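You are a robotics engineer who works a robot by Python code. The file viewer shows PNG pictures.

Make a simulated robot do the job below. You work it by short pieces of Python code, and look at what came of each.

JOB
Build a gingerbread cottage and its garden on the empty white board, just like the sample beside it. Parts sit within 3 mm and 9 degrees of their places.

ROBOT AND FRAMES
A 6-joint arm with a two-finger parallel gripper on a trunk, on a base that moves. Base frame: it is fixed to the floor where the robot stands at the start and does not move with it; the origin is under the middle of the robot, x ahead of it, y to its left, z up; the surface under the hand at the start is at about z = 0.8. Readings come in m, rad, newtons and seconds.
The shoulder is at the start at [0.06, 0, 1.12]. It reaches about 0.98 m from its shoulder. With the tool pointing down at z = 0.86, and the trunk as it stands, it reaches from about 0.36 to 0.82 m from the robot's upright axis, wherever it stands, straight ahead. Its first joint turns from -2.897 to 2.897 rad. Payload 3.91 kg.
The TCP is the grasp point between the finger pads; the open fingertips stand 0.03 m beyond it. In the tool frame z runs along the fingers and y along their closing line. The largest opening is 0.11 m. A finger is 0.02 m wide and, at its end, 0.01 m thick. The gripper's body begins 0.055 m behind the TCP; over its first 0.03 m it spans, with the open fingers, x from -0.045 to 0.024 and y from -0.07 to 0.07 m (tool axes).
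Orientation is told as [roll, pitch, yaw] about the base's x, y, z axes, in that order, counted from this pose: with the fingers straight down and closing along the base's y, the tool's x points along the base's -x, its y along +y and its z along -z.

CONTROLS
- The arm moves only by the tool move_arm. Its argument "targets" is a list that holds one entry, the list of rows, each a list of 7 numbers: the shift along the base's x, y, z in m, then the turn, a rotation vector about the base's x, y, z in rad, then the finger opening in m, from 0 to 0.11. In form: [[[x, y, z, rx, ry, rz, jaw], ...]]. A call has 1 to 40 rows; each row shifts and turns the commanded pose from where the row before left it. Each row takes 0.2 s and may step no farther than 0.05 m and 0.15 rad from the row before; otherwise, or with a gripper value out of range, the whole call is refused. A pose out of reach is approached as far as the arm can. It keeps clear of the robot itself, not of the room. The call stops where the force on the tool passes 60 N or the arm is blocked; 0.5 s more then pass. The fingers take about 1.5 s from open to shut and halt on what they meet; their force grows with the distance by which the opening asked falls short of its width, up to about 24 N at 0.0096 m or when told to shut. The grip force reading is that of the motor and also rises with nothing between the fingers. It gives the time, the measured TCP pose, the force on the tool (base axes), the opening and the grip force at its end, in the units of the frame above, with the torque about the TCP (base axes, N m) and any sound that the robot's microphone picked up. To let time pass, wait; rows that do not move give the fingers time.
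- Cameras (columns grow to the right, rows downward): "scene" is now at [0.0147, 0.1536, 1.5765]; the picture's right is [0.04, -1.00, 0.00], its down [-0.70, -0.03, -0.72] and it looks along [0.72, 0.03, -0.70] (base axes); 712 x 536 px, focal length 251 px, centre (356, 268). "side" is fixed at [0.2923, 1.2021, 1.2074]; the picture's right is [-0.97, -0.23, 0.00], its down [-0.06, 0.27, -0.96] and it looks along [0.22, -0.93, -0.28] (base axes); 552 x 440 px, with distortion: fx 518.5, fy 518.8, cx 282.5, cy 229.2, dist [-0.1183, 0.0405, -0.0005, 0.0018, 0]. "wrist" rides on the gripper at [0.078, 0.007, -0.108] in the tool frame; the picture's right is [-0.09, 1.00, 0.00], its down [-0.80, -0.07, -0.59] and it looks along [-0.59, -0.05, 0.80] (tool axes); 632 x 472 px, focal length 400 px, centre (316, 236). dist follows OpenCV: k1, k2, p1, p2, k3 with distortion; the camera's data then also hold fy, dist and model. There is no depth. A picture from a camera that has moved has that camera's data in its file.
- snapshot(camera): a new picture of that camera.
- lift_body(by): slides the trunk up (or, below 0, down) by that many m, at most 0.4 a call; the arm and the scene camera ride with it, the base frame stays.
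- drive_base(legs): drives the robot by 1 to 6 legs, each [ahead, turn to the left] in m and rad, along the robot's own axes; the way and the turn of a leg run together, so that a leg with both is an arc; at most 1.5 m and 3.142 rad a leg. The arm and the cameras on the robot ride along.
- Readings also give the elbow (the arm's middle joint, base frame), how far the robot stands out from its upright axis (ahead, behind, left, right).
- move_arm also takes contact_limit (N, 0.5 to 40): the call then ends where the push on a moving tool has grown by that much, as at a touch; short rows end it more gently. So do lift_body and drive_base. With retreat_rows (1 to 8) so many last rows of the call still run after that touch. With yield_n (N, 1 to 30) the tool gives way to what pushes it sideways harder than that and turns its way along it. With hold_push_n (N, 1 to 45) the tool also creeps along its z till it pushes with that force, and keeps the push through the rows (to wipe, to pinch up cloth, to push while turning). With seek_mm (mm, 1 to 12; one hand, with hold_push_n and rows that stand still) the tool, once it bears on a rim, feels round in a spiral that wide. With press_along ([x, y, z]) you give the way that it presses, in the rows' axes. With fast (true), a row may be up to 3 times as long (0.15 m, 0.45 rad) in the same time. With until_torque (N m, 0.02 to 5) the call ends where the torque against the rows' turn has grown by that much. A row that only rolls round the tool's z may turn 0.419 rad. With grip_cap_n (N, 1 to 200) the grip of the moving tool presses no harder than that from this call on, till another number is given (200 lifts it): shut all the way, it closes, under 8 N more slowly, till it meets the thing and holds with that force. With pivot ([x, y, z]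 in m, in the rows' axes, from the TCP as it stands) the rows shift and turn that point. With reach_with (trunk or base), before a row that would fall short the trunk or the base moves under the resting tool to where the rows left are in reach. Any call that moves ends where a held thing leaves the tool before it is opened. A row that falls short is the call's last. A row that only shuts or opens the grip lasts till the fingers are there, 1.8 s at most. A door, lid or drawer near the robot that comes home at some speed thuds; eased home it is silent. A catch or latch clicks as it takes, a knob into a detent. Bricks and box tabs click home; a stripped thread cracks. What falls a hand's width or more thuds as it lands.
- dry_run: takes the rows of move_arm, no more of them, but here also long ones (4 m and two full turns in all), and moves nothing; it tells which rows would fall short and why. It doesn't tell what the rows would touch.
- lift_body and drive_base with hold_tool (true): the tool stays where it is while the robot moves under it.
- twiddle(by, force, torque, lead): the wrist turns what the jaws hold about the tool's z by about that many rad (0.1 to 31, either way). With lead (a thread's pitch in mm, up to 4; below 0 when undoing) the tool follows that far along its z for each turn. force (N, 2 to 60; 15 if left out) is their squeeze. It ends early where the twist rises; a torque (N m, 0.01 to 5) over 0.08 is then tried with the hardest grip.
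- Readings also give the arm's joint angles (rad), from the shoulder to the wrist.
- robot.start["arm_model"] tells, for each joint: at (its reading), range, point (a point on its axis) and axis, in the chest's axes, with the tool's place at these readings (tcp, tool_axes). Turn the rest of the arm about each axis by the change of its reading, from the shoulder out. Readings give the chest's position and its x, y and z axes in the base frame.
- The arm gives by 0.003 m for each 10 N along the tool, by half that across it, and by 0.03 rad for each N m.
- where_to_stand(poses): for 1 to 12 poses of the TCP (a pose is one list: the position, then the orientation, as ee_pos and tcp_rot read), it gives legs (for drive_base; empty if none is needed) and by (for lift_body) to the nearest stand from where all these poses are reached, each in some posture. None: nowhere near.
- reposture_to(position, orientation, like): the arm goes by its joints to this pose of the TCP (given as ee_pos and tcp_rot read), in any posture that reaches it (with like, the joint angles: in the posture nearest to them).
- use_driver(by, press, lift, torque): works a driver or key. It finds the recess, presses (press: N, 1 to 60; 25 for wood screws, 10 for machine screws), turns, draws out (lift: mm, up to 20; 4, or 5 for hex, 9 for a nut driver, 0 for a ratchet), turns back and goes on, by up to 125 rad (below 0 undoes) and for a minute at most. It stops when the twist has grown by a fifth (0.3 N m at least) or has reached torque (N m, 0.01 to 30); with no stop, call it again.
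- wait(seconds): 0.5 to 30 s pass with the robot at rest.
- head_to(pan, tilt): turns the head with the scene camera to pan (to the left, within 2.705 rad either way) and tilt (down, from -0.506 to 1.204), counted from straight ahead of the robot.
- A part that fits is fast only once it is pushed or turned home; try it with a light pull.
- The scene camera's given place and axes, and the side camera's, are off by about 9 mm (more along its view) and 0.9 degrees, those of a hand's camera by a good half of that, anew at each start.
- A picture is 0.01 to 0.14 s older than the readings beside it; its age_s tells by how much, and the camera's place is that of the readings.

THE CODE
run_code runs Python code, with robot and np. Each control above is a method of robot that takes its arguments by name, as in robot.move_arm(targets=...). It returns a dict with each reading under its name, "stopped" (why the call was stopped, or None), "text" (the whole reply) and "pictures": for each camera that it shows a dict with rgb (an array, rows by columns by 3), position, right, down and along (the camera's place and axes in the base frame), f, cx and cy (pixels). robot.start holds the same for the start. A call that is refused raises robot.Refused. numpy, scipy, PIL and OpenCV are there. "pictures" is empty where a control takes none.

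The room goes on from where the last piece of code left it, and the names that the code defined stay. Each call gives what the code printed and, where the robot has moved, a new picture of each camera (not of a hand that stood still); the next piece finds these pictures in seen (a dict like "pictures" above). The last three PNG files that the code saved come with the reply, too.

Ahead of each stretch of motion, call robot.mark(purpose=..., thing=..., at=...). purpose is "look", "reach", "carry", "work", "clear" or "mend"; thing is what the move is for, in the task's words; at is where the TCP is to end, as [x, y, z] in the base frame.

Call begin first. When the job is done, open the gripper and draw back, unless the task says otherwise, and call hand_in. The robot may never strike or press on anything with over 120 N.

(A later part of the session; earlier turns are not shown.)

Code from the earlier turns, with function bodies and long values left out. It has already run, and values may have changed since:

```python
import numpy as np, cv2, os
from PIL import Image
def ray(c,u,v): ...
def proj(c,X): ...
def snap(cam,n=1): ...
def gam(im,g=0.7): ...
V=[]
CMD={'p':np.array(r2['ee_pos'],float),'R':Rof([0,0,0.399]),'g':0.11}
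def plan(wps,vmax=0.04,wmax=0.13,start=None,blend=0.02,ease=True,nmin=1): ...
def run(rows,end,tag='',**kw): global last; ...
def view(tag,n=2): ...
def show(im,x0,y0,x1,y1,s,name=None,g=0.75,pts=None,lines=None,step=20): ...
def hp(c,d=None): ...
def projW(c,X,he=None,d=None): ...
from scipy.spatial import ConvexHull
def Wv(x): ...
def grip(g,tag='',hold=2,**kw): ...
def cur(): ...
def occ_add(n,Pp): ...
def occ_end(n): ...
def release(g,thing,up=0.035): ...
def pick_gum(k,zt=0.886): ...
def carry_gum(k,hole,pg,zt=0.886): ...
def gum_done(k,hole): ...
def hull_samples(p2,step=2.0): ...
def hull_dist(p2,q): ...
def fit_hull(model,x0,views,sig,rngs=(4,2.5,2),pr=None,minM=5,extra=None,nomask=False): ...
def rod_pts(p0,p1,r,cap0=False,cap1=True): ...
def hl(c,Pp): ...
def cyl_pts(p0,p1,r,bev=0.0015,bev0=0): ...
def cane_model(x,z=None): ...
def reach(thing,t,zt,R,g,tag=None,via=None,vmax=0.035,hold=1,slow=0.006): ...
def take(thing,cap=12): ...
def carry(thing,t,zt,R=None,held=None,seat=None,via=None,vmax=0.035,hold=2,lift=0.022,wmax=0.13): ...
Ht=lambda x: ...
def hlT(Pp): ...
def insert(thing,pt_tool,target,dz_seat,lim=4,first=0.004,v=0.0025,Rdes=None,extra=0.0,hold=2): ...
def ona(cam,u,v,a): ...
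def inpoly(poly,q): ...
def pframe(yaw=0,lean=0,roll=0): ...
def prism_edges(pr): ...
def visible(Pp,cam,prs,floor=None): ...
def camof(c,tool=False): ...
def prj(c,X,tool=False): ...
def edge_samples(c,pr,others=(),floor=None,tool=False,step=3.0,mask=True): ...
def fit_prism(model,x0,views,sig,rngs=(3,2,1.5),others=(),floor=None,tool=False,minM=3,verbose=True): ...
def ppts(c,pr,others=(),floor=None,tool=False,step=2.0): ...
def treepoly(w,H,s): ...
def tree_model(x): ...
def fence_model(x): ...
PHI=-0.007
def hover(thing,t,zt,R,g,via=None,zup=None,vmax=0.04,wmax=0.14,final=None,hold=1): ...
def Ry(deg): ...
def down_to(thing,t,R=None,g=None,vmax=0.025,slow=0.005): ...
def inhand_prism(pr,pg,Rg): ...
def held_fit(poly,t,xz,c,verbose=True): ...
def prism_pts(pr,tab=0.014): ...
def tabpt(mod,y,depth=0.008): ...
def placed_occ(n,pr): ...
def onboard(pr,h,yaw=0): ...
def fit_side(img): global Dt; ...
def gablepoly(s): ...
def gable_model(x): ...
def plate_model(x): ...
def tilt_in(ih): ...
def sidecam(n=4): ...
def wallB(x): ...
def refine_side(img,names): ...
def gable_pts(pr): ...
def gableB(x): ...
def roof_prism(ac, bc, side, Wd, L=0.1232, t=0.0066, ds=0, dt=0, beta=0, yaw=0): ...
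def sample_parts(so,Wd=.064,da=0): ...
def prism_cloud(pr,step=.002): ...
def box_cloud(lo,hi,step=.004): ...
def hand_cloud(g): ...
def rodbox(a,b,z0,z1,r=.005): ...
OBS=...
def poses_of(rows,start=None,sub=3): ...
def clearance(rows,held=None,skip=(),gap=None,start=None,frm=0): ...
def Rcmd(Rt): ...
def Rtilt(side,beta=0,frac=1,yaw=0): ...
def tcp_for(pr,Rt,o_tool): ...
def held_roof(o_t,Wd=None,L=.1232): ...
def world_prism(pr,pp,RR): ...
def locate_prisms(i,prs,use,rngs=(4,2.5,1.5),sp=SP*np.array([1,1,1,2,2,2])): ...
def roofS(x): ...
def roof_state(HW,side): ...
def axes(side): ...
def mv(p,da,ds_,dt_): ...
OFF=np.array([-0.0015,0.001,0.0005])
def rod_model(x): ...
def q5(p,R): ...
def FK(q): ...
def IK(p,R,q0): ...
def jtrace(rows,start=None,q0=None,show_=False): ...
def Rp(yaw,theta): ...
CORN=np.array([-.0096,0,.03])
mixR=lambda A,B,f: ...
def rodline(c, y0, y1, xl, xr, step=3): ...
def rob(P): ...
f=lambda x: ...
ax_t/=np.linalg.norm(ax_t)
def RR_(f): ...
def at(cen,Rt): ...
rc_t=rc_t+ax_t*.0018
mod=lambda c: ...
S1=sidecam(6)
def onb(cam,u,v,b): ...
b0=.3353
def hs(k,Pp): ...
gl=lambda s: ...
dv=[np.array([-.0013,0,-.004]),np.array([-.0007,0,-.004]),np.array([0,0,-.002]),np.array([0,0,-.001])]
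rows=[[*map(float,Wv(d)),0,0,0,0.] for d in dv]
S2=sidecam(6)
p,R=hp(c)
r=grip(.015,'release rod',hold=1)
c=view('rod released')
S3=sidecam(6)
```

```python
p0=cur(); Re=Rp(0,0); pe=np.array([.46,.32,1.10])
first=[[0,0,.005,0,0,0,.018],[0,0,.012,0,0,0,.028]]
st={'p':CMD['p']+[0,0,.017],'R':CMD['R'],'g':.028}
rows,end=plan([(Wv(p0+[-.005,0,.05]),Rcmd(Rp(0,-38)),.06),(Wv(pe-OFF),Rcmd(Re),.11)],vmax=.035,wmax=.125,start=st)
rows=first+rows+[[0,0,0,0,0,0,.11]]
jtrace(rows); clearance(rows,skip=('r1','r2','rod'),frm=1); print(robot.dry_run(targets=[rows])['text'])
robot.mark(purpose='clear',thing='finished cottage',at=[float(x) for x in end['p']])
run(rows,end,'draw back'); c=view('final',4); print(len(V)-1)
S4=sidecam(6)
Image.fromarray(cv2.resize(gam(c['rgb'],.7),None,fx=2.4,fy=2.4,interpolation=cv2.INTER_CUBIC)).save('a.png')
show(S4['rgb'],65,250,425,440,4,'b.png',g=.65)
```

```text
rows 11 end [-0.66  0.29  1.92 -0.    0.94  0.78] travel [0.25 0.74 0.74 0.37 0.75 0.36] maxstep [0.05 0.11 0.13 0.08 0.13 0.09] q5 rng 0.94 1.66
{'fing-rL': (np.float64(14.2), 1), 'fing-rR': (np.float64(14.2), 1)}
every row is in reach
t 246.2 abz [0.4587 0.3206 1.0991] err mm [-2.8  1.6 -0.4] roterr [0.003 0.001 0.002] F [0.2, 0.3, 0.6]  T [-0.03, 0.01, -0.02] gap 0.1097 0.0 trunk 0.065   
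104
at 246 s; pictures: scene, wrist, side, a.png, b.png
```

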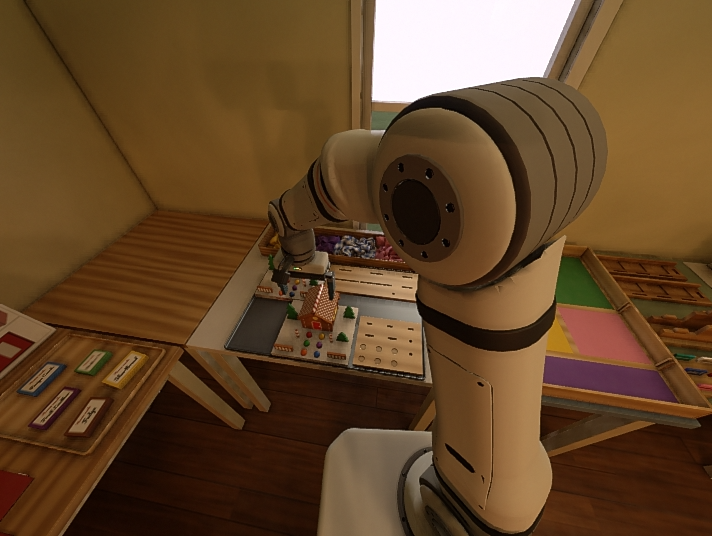

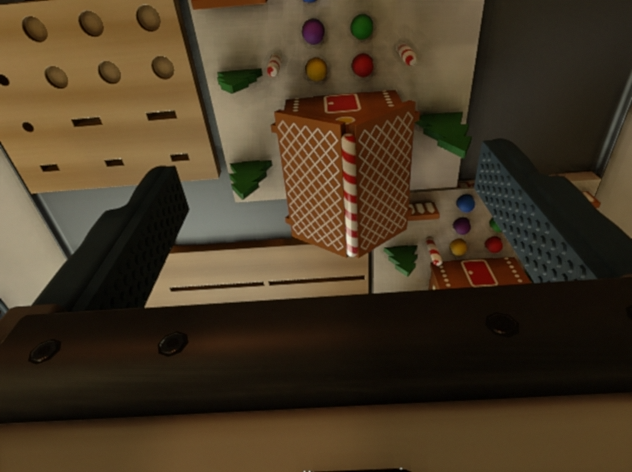

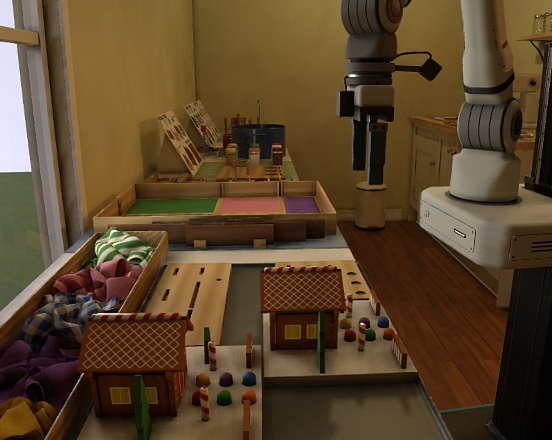

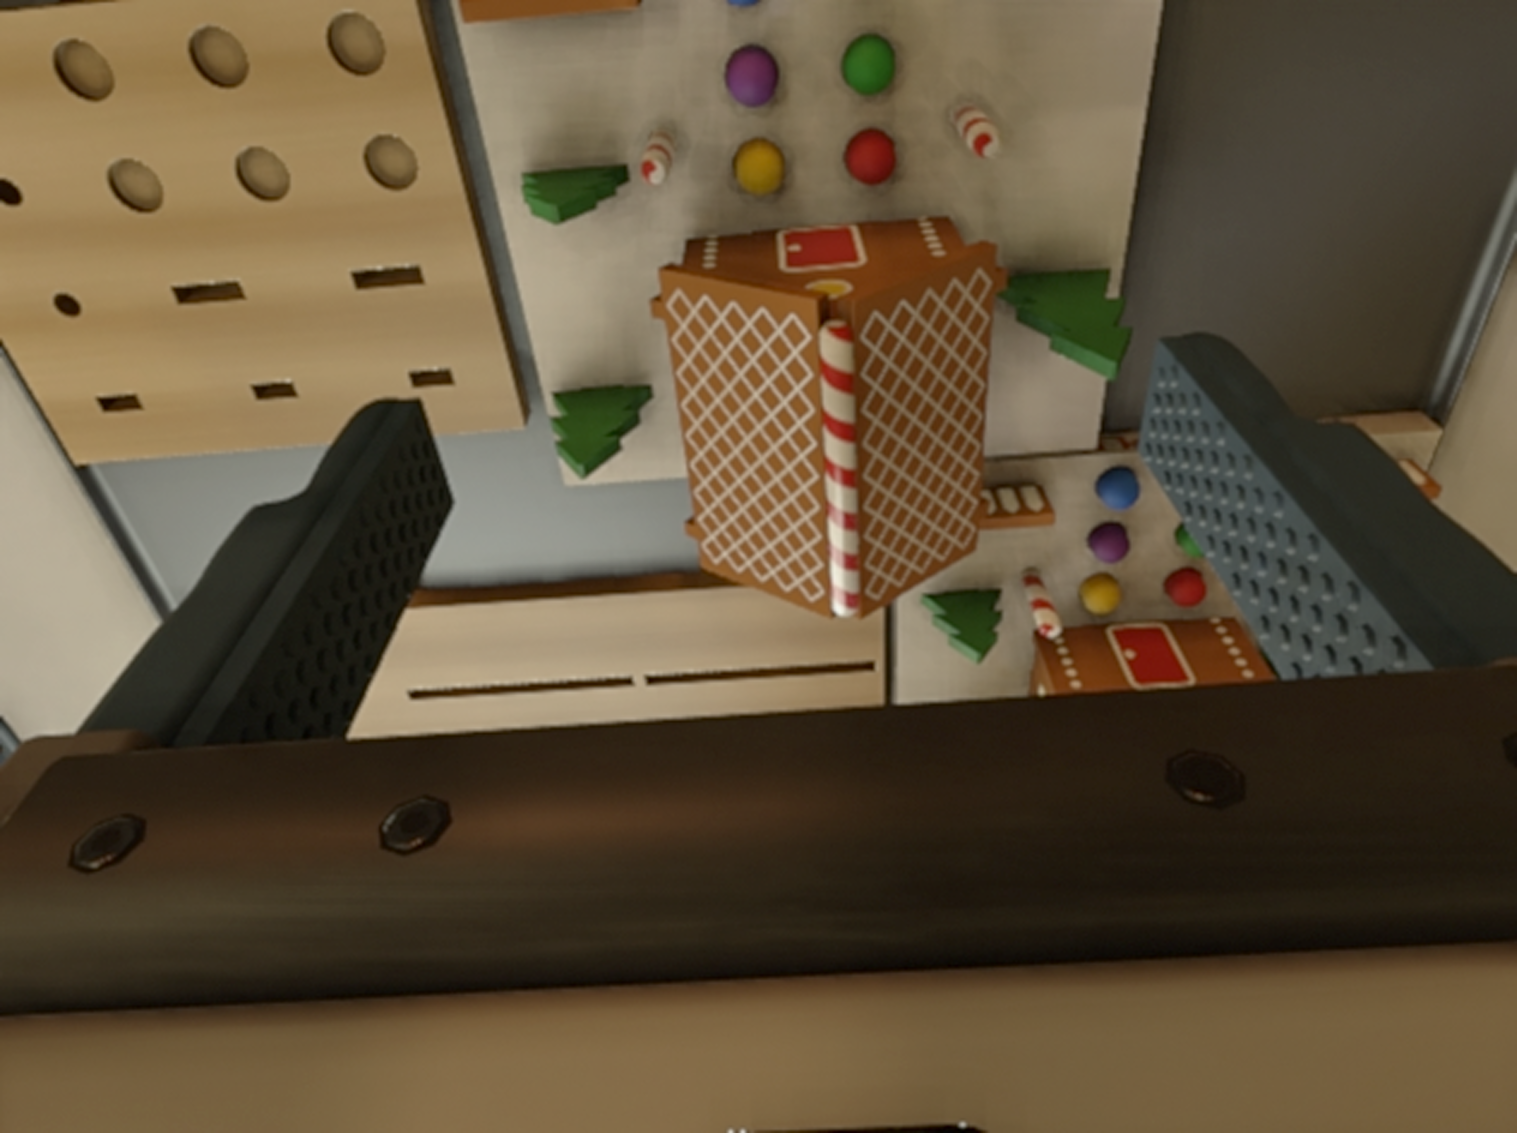

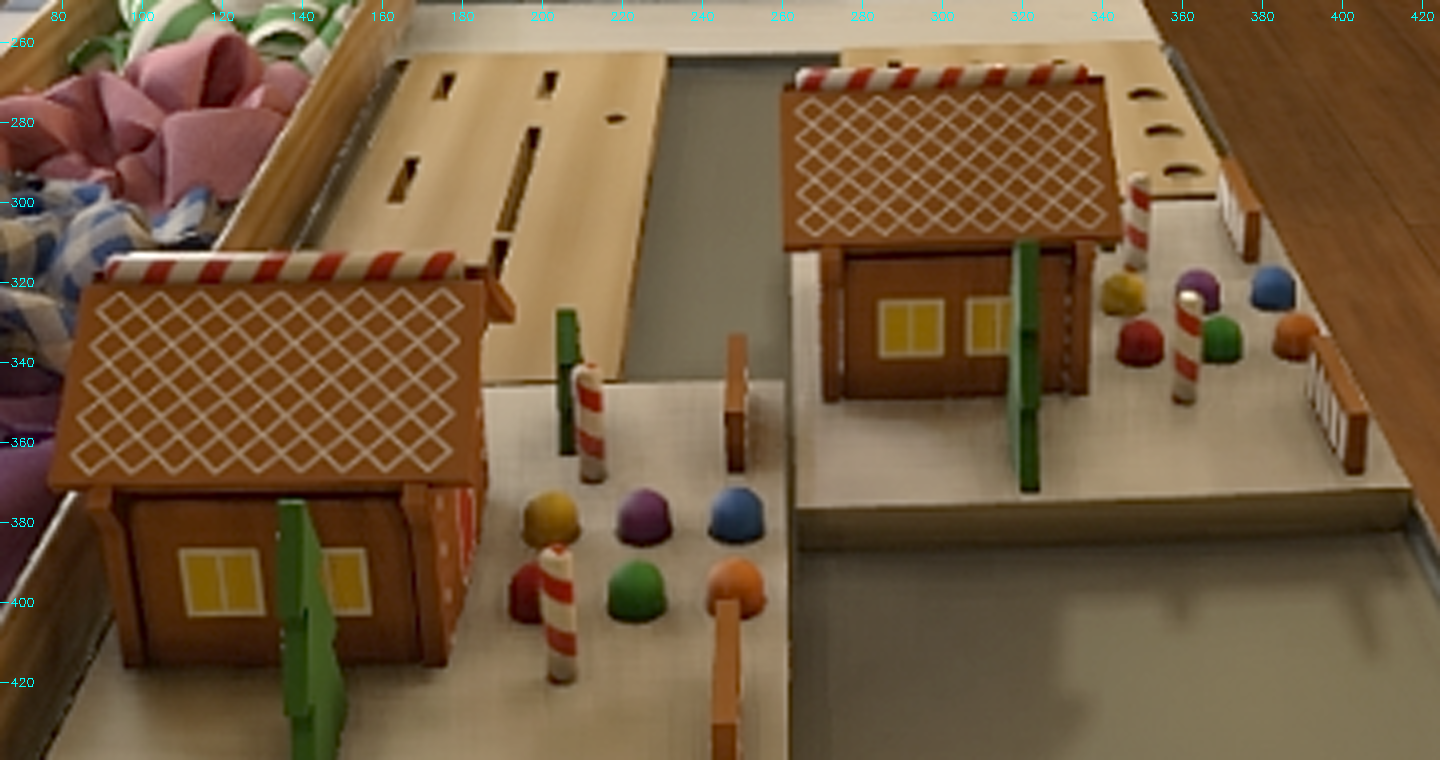

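```python
bs=.4871; bm=.3353
show(S4['rgb'],250,258,355,318,12,'a.png',g=.6,step=10); show(S4['rgb'],72,305,198,380,10,'b.png',g=.6,step=10)
sc=snap('scene',6); show(sc['rgb'],240,225,440,385,6,'c.png',g=.65)
m0,m1=onb(S4,263.6,269.6,bm),onb(S4,336.4,268.0,bm); s0,s1=onb(S4,90.7,316.9,bs),onb(S4,180.6,316.3,bs)
print('mine rod',m0,m1,(m0+m1)/2); print('sample rod',s0,s1,(s0+s1)/2)
print('sample left top corners',onb(S4,85.3,320.8,bs+.0055),onb(S4,185.4,319.8,bs+.0055))
print('mine left top corners',onb(S4,259.8,272.3,bm+.0055),onb(S4,340.8,270.7,bm+.0055))
```

```text
mine rod [0.6142 0.3353 0.931 ] [0.5032 0.3353 0.9307] [0.5587 0.3353 0.9308]
sample rod [0.8312 0.4871 0.9308] [0.7192 0.4871 0.9296] [0.7752 0.4871 0.9302]
sample left top corners [0.8367 0.4926 0.9283] [0.7127 0.4926 0.9273]
mine left top corners [0.62   0.3408 0.9289] [0.4972 0.3408 0.9282]
at 246 s; pictures: a.png, b.png, c.png
```

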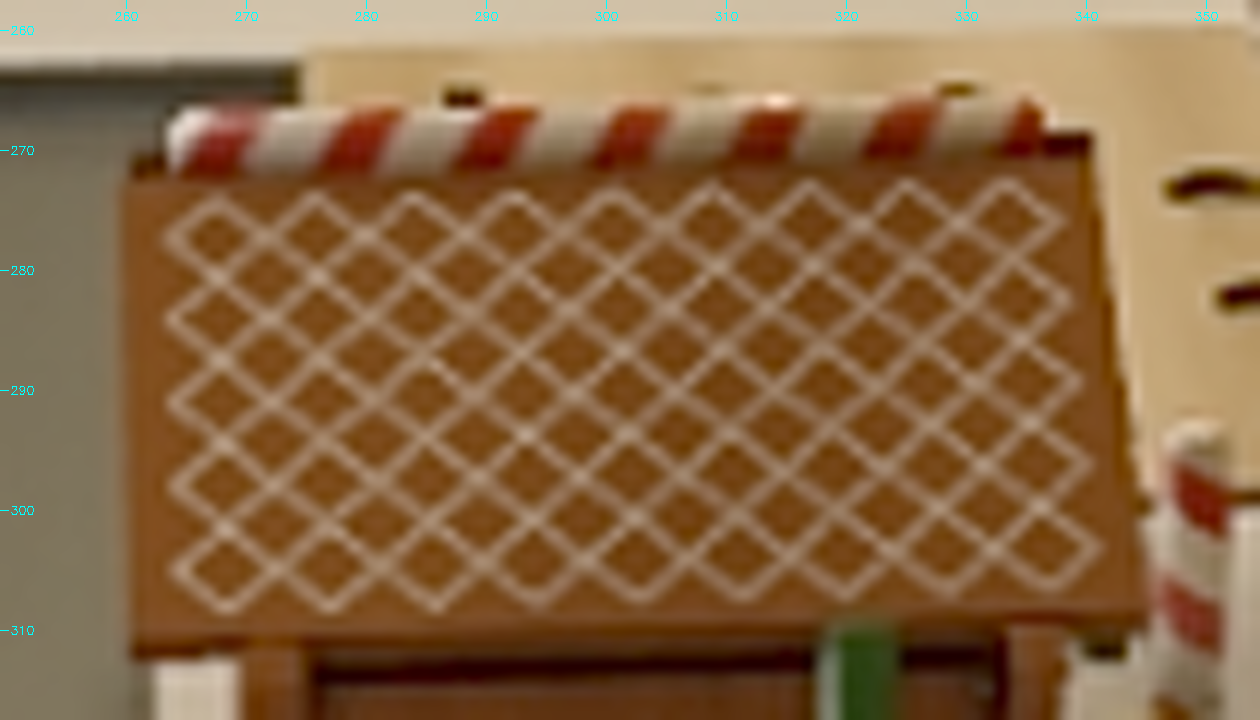

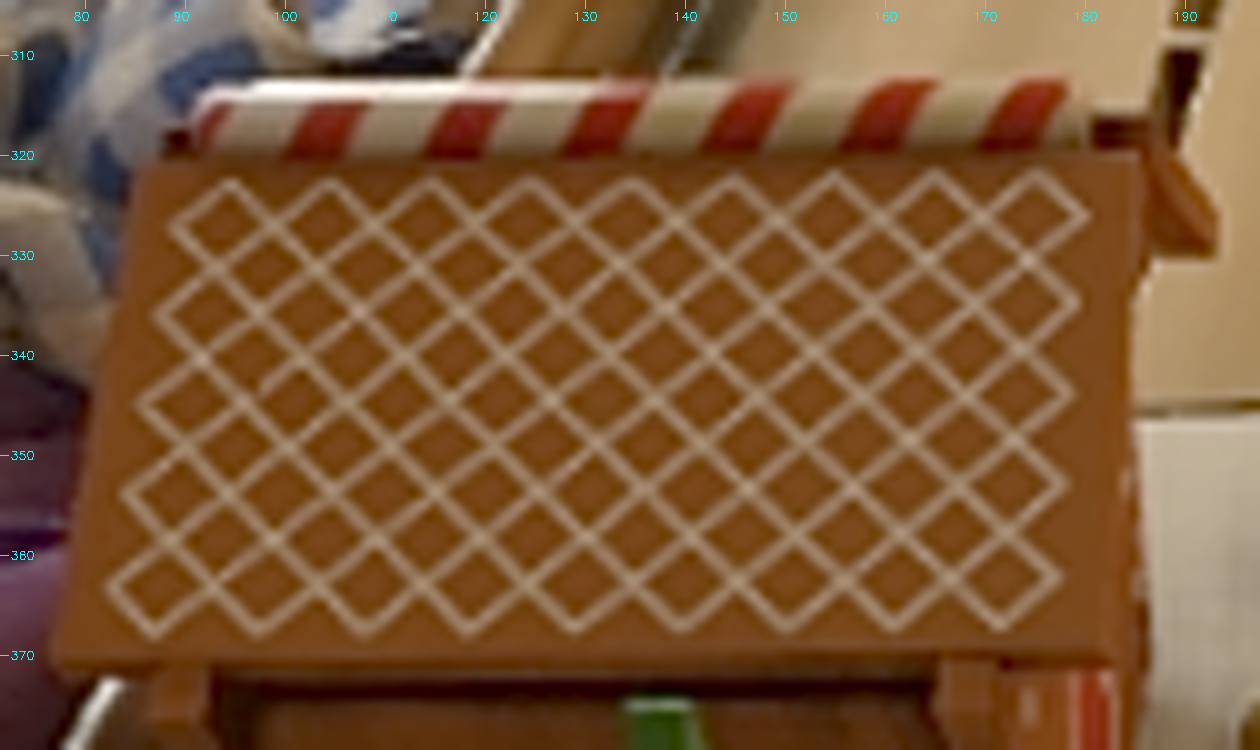

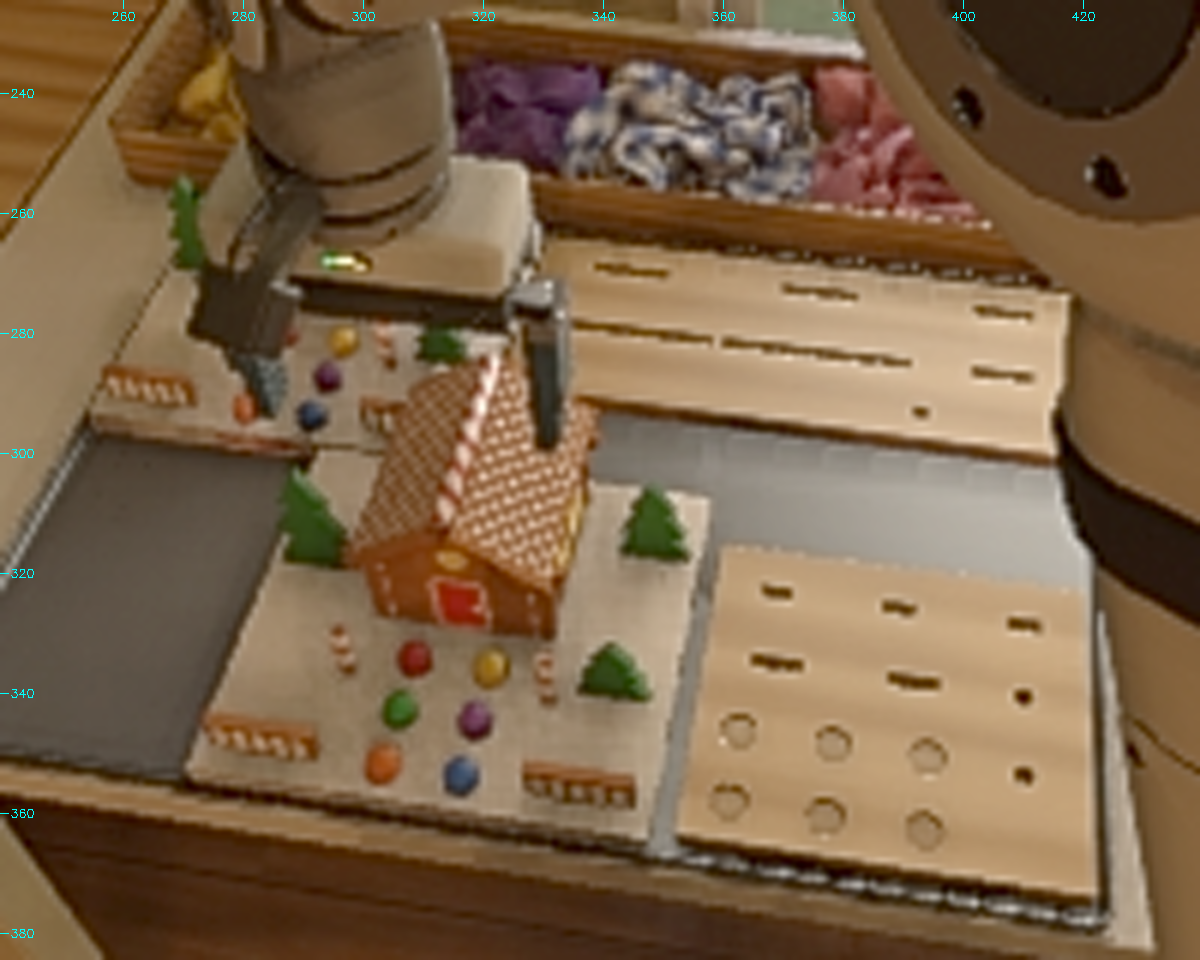

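Request:
hand_in()

```text
Handed in.
```

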